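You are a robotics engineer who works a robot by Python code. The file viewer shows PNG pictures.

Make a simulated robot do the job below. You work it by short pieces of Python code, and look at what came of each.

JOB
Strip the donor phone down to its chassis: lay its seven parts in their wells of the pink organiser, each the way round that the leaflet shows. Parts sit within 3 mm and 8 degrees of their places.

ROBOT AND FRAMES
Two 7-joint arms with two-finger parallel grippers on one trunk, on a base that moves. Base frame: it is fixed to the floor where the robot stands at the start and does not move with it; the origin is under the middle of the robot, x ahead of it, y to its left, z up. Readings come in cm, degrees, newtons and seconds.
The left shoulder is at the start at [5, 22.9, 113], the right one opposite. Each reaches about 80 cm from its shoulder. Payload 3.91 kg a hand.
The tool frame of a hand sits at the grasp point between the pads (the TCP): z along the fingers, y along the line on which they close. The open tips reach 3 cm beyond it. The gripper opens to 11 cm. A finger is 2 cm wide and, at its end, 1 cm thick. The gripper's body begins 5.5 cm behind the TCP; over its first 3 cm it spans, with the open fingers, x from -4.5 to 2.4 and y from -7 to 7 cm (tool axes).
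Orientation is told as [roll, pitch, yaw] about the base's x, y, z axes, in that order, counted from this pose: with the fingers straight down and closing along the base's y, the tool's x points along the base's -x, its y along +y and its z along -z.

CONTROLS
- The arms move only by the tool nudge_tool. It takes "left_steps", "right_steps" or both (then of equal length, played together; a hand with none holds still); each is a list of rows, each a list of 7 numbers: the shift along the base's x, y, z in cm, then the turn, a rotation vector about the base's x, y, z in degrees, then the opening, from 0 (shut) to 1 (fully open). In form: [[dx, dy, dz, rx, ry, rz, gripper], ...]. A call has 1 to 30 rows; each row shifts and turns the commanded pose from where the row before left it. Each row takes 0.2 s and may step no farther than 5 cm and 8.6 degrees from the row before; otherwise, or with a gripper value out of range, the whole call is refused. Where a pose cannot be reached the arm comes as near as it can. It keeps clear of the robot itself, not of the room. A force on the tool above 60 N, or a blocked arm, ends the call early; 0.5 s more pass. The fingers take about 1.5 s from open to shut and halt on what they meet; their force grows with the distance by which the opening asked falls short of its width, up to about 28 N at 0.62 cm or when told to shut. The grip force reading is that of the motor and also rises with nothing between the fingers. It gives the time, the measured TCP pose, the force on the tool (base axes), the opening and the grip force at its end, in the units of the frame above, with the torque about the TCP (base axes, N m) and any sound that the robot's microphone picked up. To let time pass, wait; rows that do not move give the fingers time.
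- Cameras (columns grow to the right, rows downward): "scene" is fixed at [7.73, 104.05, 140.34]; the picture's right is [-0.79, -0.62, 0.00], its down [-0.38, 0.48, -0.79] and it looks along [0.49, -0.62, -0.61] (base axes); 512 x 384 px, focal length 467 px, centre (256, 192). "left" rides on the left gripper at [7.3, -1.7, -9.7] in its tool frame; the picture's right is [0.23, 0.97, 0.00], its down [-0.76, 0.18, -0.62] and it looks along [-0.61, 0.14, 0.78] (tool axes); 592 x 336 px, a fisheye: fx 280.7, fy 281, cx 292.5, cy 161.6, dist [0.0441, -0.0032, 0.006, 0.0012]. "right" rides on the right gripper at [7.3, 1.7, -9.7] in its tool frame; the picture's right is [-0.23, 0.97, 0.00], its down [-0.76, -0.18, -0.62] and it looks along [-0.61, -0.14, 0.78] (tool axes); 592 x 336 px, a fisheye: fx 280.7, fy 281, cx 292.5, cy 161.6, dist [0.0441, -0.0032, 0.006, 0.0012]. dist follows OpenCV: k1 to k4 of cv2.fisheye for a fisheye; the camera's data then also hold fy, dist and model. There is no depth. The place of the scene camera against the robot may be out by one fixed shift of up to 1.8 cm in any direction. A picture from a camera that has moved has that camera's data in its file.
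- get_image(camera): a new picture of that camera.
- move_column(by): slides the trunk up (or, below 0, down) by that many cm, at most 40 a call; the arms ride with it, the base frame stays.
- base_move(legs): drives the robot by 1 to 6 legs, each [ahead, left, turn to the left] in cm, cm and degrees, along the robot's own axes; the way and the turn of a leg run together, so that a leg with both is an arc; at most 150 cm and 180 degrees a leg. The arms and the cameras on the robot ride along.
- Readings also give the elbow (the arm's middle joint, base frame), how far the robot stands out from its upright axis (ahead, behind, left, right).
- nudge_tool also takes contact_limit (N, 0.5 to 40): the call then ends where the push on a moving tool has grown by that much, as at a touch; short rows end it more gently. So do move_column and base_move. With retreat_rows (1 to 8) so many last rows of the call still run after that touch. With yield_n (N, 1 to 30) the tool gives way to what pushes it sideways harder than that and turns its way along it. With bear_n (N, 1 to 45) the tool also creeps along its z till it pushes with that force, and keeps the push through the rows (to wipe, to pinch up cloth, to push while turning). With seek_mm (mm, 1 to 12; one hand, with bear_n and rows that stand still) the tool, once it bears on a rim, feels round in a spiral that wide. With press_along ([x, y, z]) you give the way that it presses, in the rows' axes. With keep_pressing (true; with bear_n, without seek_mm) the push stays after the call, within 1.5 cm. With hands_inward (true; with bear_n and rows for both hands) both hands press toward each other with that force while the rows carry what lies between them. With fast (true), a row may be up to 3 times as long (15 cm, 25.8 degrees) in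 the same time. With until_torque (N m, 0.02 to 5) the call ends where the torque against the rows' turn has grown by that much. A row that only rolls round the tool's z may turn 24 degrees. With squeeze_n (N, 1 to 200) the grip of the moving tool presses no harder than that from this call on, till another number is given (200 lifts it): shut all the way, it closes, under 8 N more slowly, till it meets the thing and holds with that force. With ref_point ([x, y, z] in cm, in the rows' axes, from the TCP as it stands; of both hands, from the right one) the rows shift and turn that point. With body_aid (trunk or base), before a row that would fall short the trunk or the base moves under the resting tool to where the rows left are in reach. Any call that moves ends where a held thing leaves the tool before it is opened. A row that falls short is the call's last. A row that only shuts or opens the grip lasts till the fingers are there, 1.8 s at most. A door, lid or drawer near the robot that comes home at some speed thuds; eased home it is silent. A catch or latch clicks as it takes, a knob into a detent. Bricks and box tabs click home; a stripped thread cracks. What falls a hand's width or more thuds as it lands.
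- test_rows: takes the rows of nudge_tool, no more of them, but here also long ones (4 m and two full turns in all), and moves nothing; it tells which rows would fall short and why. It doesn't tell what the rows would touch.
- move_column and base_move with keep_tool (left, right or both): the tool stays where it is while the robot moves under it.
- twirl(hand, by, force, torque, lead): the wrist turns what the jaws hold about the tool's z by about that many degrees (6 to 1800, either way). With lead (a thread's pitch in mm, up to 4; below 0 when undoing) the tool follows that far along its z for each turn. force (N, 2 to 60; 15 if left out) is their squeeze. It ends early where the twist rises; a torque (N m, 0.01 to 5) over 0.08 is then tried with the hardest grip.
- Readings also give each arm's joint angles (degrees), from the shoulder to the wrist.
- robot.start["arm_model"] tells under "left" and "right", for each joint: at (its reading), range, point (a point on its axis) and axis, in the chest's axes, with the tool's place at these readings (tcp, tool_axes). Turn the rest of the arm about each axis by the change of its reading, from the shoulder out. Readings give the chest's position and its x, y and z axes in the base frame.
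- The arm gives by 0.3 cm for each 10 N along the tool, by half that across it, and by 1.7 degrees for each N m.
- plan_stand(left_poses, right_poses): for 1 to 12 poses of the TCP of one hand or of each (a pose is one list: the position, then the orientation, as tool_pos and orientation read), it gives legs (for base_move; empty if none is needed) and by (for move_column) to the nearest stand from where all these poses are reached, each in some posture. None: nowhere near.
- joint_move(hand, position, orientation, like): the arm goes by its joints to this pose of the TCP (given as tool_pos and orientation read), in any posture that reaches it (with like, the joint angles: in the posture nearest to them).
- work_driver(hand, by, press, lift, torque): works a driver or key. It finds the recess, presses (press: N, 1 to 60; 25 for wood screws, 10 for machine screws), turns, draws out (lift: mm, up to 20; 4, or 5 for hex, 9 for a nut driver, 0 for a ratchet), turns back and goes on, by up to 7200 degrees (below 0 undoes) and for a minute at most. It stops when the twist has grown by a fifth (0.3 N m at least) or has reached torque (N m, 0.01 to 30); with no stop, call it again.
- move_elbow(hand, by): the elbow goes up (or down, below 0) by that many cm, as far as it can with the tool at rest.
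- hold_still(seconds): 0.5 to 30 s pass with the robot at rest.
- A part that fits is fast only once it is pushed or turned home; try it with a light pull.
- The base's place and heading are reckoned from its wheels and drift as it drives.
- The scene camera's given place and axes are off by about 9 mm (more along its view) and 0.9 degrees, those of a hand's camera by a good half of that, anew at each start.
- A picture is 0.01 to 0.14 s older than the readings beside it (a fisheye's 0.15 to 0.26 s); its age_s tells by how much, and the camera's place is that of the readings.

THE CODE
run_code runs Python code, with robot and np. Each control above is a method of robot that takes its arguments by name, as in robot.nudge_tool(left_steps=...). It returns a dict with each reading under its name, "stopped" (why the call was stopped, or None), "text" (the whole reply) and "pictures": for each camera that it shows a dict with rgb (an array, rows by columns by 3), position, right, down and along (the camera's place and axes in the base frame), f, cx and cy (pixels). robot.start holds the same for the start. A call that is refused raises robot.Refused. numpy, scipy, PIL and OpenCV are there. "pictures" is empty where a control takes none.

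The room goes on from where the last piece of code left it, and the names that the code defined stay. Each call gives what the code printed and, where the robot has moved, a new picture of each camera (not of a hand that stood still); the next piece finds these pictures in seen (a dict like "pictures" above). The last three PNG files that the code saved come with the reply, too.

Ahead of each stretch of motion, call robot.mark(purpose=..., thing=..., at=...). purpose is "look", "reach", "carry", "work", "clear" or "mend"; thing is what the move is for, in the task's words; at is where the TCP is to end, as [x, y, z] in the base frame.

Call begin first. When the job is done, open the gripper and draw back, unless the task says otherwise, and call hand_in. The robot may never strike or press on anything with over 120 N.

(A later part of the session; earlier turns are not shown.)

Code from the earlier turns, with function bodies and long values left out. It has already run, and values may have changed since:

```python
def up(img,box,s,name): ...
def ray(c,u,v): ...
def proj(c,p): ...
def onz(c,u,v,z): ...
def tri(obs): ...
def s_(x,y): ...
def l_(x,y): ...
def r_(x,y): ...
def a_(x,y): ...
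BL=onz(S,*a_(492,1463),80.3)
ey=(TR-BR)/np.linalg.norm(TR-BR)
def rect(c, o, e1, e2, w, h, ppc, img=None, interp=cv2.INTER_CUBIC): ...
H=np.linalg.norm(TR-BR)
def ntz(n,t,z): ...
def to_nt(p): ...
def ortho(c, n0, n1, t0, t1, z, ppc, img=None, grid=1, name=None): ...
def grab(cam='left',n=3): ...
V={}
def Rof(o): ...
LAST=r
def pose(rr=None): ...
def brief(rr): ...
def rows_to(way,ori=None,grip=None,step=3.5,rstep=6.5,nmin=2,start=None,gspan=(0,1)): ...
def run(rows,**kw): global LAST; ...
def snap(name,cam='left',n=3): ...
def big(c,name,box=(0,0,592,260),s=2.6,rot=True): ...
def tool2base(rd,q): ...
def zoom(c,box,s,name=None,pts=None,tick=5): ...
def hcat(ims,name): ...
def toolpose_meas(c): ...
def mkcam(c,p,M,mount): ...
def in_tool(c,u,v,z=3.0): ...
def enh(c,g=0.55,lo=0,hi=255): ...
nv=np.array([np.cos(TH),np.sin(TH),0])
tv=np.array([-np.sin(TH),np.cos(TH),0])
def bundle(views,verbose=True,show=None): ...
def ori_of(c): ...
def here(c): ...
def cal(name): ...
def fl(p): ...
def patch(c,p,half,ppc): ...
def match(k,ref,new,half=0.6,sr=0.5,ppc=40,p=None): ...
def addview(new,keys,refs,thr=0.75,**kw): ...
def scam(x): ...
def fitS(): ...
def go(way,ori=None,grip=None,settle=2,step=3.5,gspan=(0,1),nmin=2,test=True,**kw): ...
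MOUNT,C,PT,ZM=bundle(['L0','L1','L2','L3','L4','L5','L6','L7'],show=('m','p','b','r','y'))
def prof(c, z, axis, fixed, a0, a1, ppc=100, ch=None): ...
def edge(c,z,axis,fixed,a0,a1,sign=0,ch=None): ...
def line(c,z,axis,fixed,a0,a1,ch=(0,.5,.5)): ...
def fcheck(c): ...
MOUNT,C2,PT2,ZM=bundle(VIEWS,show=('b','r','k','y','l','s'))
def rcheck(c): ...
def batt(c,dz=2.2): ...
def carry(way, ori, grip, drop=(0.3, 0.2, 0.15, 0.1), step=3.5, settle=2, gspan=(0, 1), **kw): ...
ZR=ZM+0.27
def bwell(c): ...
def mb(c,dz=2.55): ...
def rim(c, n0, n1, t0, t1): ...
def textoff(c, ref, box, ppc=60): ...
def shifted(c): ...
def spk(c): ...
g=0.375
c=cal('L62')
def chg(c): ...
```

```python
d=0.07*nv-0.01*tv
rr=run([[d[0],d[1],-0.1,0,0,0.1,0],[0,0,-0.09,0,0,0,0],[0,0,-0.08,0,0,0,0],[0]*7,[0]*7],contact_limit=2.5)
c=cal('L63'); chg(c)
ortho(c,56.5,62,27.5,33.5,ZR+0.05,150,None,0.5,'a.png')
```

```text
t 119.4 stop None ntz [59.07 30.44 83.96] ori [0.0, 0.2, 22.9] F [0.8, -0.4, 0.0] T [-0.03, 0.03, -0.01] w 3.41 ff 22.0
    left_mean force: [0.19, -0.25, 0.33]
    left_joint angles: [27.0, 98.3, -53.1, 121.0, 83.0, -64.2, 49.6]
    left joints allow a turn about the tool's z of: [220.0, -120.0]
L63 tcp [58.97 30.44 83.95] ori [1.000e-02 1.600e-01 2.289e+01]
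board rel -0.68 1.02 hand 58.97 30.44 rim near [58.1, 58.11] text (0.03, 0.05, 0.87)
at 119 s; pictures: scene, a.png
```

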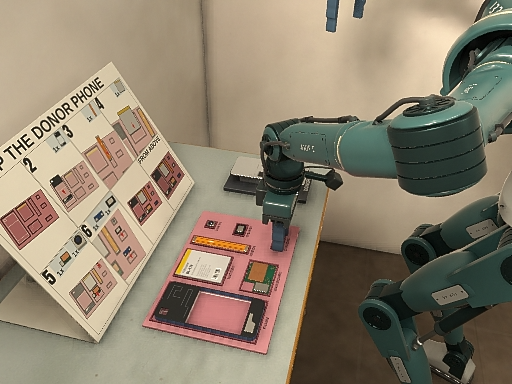

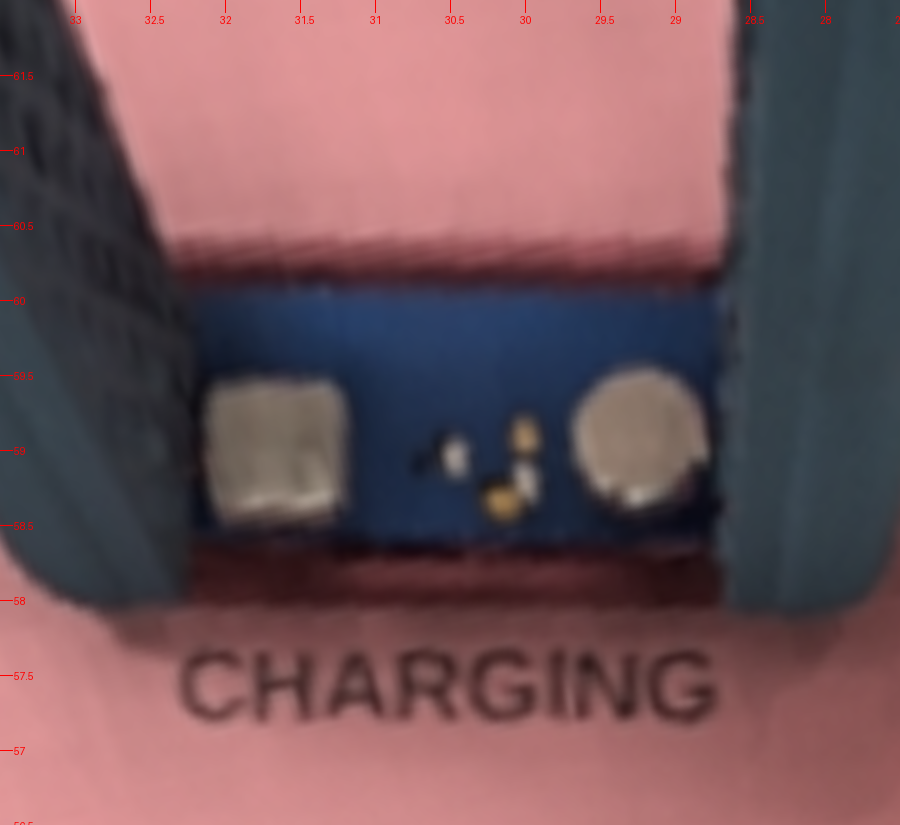

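```python
d=0.04*nv+0.08*tv
rr=run([[d[0],d[1],0.03,0,0,0,0],[0]*7,[0]*7])
c=cal('L64'); chg(c)
ortho(c,56.5,62,27.5,33.5,ZR+0.05,150,None,0.5,'a.png')
```

```text
t 120.1 stop None ntz [59.08 30.68 84.03] ori [0.0, 0.3, 22.9] F [-0.2, -0.2, -0.4] T [0.04, 0.04, 0.0] w 3.41 ff 21.8
    left_mean force: [0.32, -0.38, 0.33]
    left_joint angles: [27.1, 98.5, -53.1, 120.9, 83.3, -64.2, 49.3]
    left joints allow a turn about the tool's z of: [220.0, -120.0]
L64 tcp [59.07 30.58 84.02] ori [ 0.04  0.2  22.94]
board rel -0.66 1.02 hand 59.07 30.58 rim near [58.14, 58.14] text (0.07, 0.05, 0.87)
at 120 s; pictures: scene, a.png
```

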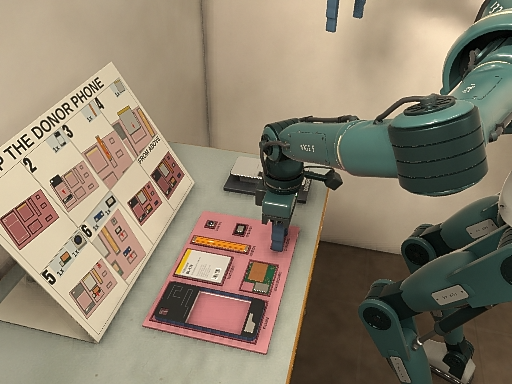

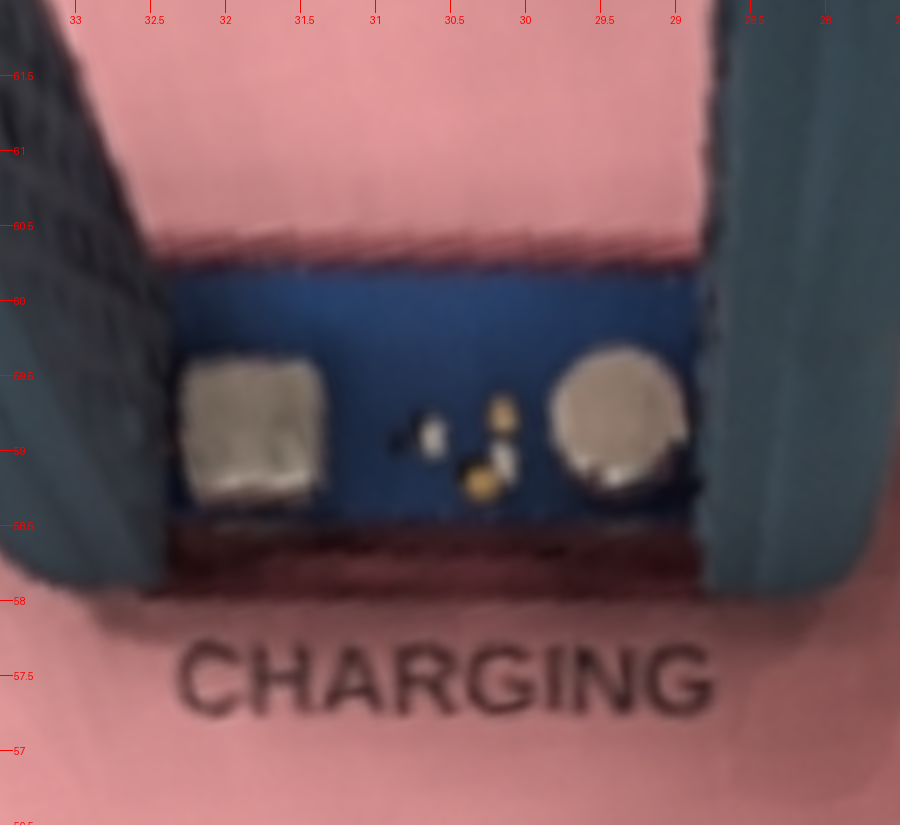

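```python
robot.mark(purpose='clear',thing='the charging board',at=fl(ntz(59.1,30.55,84.03)))
rr=run([[0,0,0,0,0,0,0.385],[0,0,0,0,0,0,0.385]])
c=cal('L65')
ortho(c,56.5,62,27.5,33.5,ZR,150,None,0.5,'a.png')
# the leaflet's top view, from the closest picture taken so far
o=BL+H*ey
zoom(V['L54'],(440,130,592,320),7,'b.png',tick=20)
```

```text
t 120.9 stop None ntz [59.09 30.67 84.03] ori [0.0, 0.1, 23.4] F [0.3, -0.4, -0.2] T [0.0, -0.01, 0.04] w 4.2 ff 0.0
    left_mean force: [0.31, 0.26, -0.15]
    left_joint angles: [27.1, 98.5, -53.1, 120.9, 83.3, -64.2, 49.8]
    left joints allow a turn about the tool's z of: [220.0, -120.0]
L65 tcp [59.11 30.58 84.01] ori [2.000e-02 7.000e-02 2.341e+01]
at 121 s; pictures: scene, left, a.png, b.png
```

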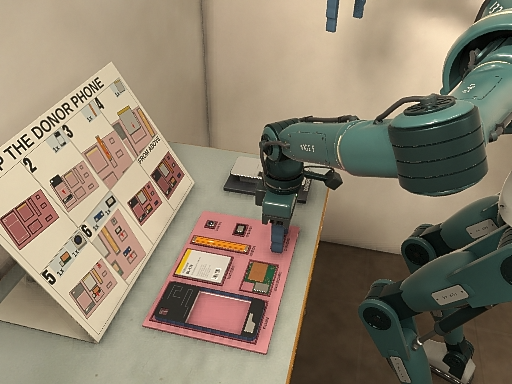

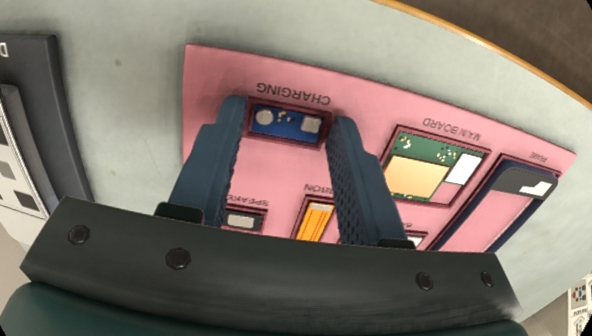

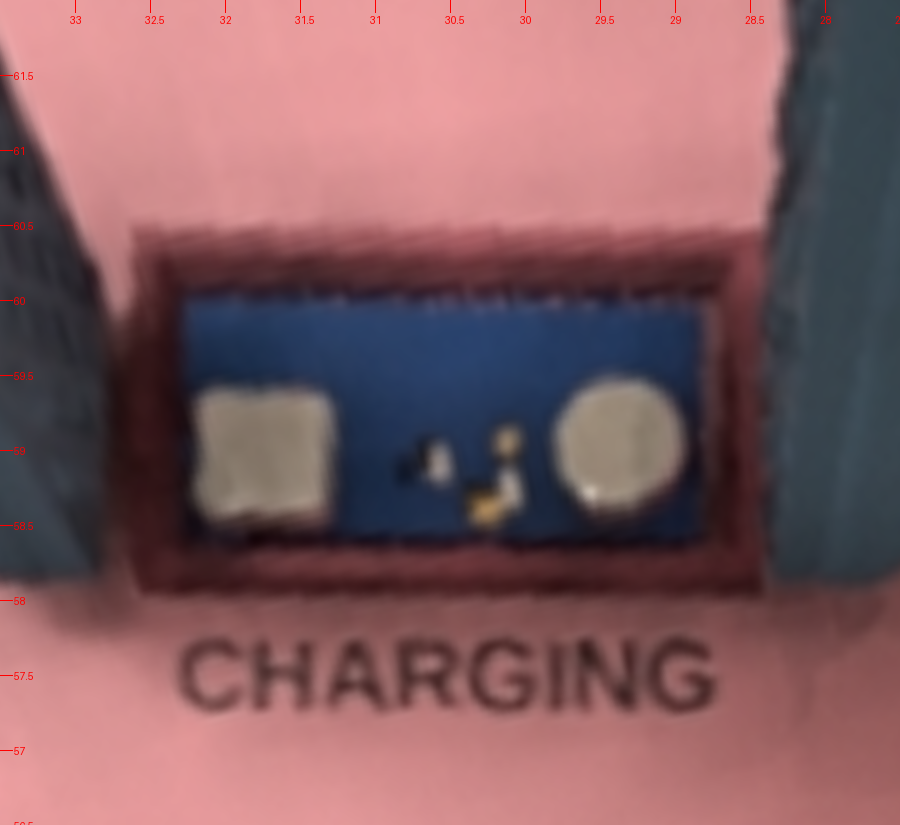

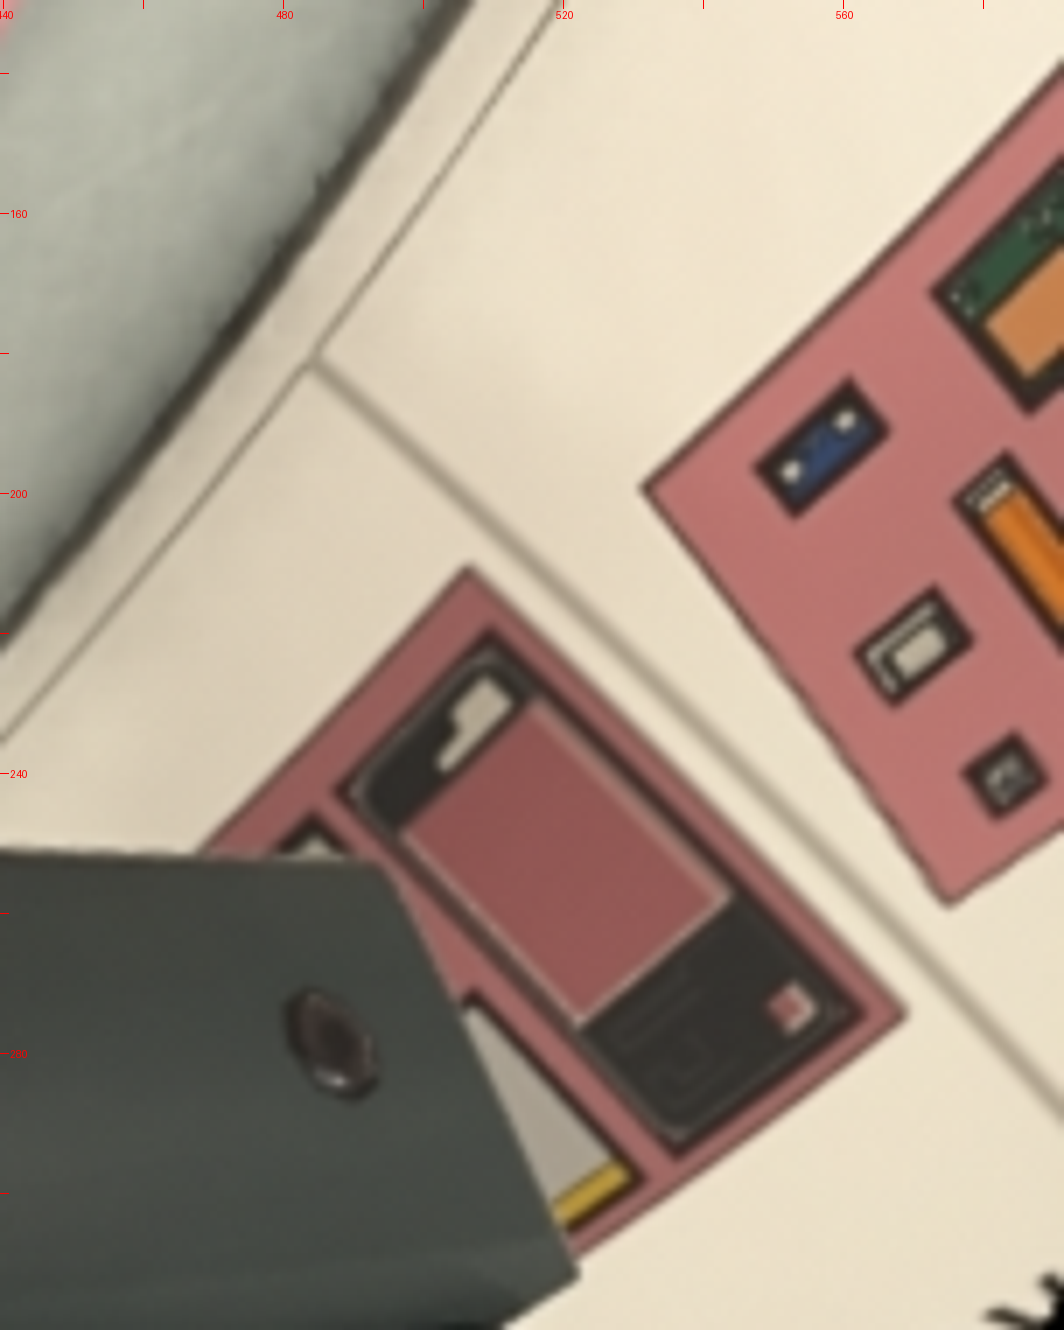

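```python
CMD=[ntz(59.18,30.54,84.07),Rof([0,0.05,23.25])]
robot.mark(purpose='clear',thing='the pink organiser',at=fl(ntz(58.5,34,100)))
go([(59.1,30.7,88),(58.5,34,100)],[0,0,23.2],1.0,step=3.5,gspan=(0.25,0.8),settle=2)
c=cal('L66'); V['L66']['rgb']=C['L66']['rgb']=grab('left',6)['rgb']; V['S66']=grab('scene',6)
ortho(c,55,78,23,56,ZR,45,None,1,'a.png')
zoom(V['S66'],(130,140,330,365),6,'b.png',tick=20)
```

```text
t 122.8 stop None ntz [58.57 33.82 99.84] ori [0.2, -0.2, 23.0] F [-0.6, 0.0, -1.1] T [-0.01, 0.02, -0.01] w 11.0 ff 0.1
    left_mean force: [-0.55, -0.29, 0.61]
    left_joint angles: [40.5, 115.0, -42.6, 122.4, 106.2, -80.6, 37.0]
    left joints allow a turn about the tool's z of: [210.0, -160.0]
L66 tcp [58.5  33.82 99.86] ori [ 0.17 -0.22 23.05]
at 123 s; pictures: scene, left, a.png, b.png
```

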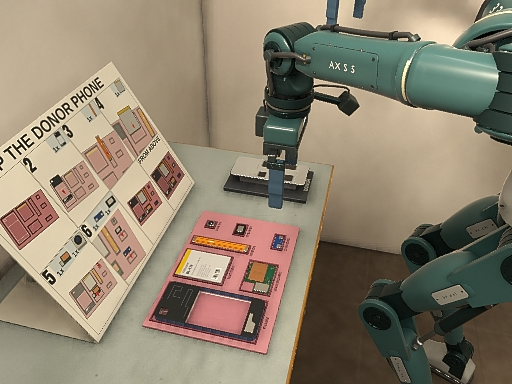

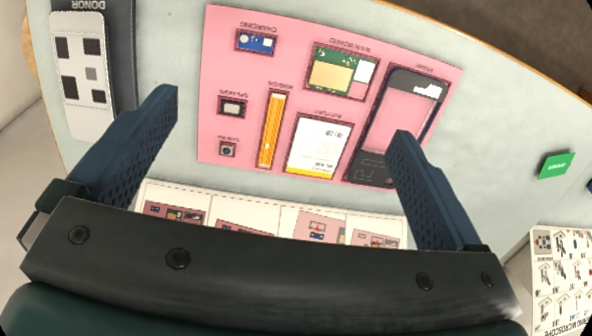

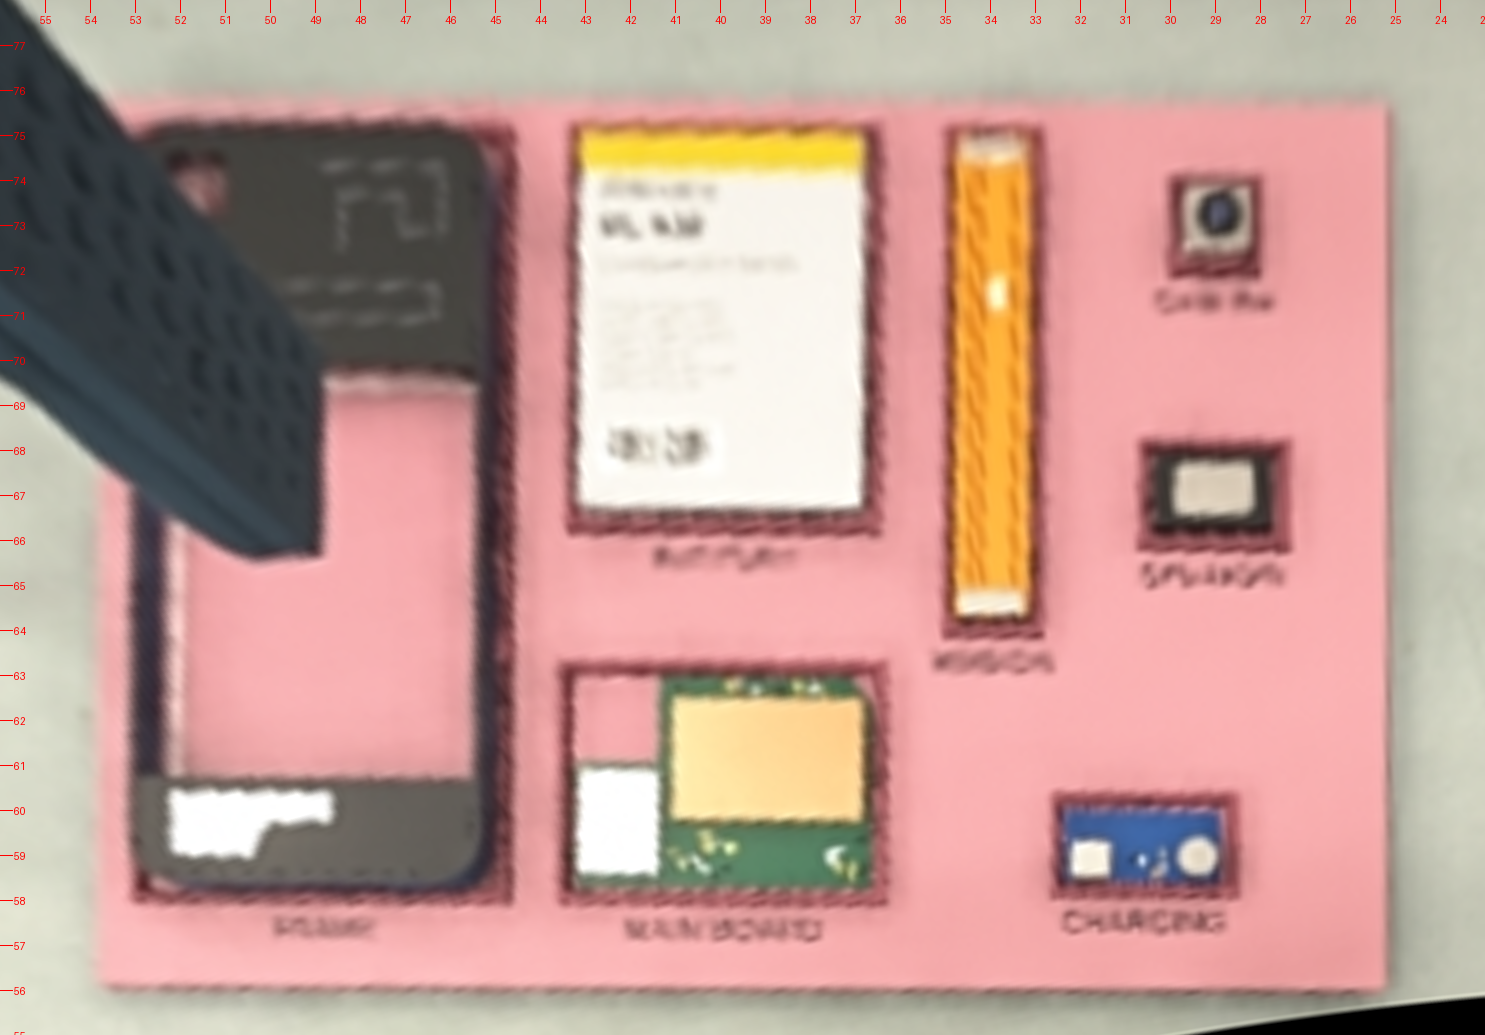

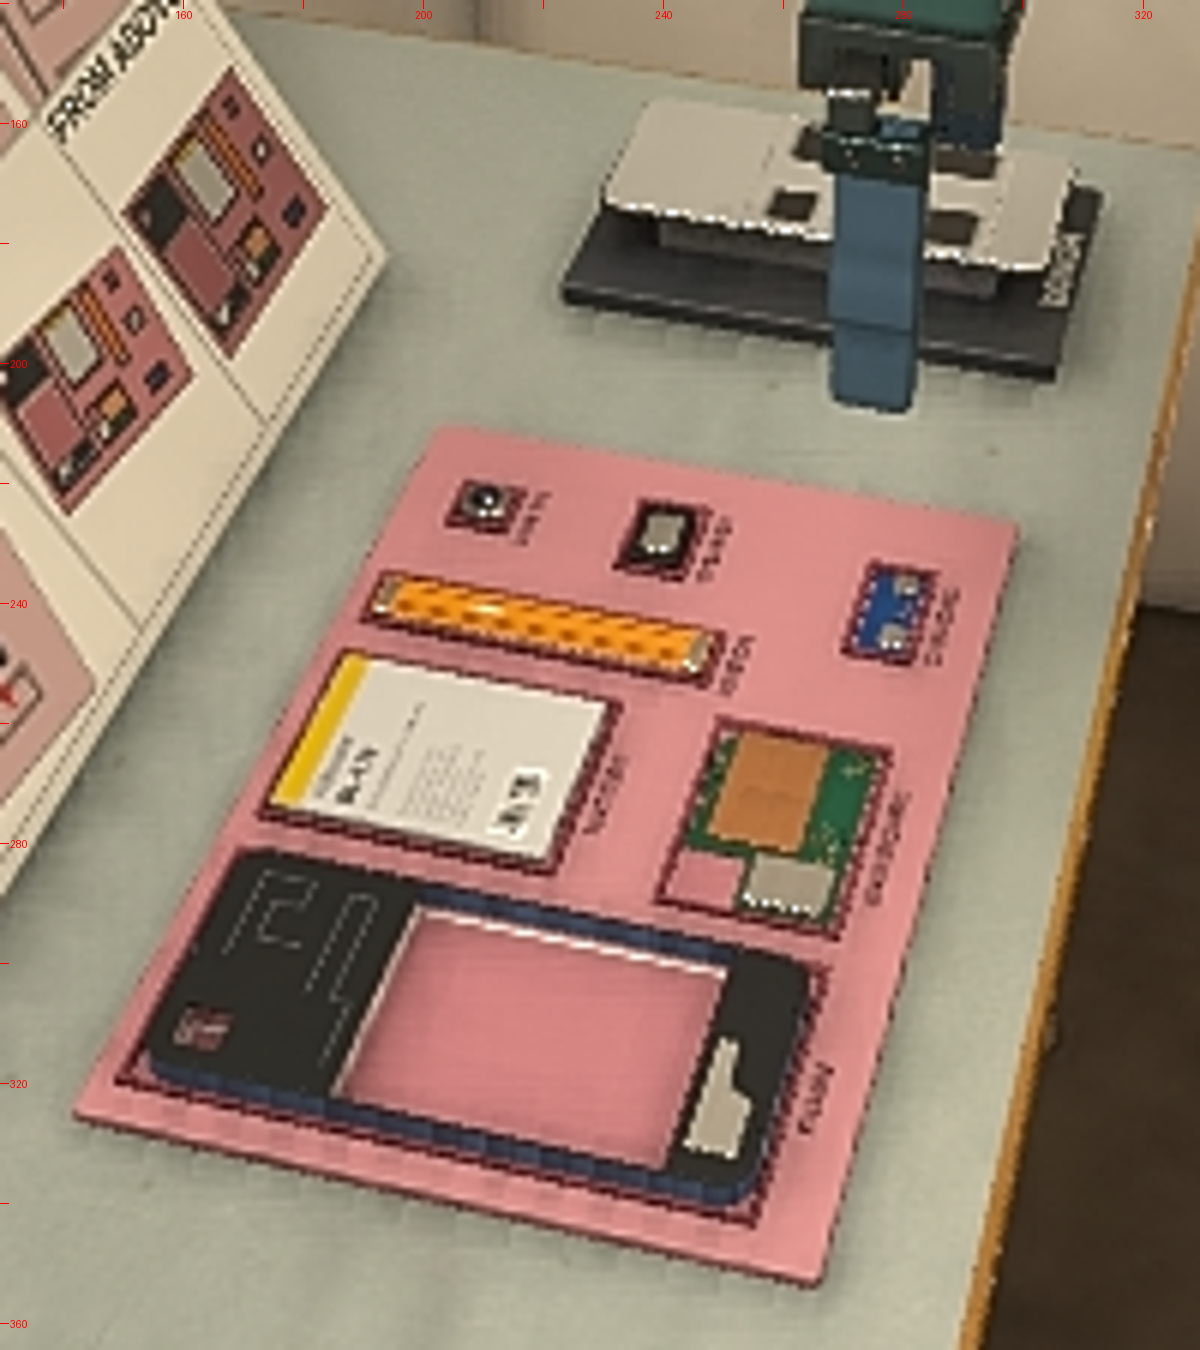

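Request:
hand_in()

```text
Handed in.
```

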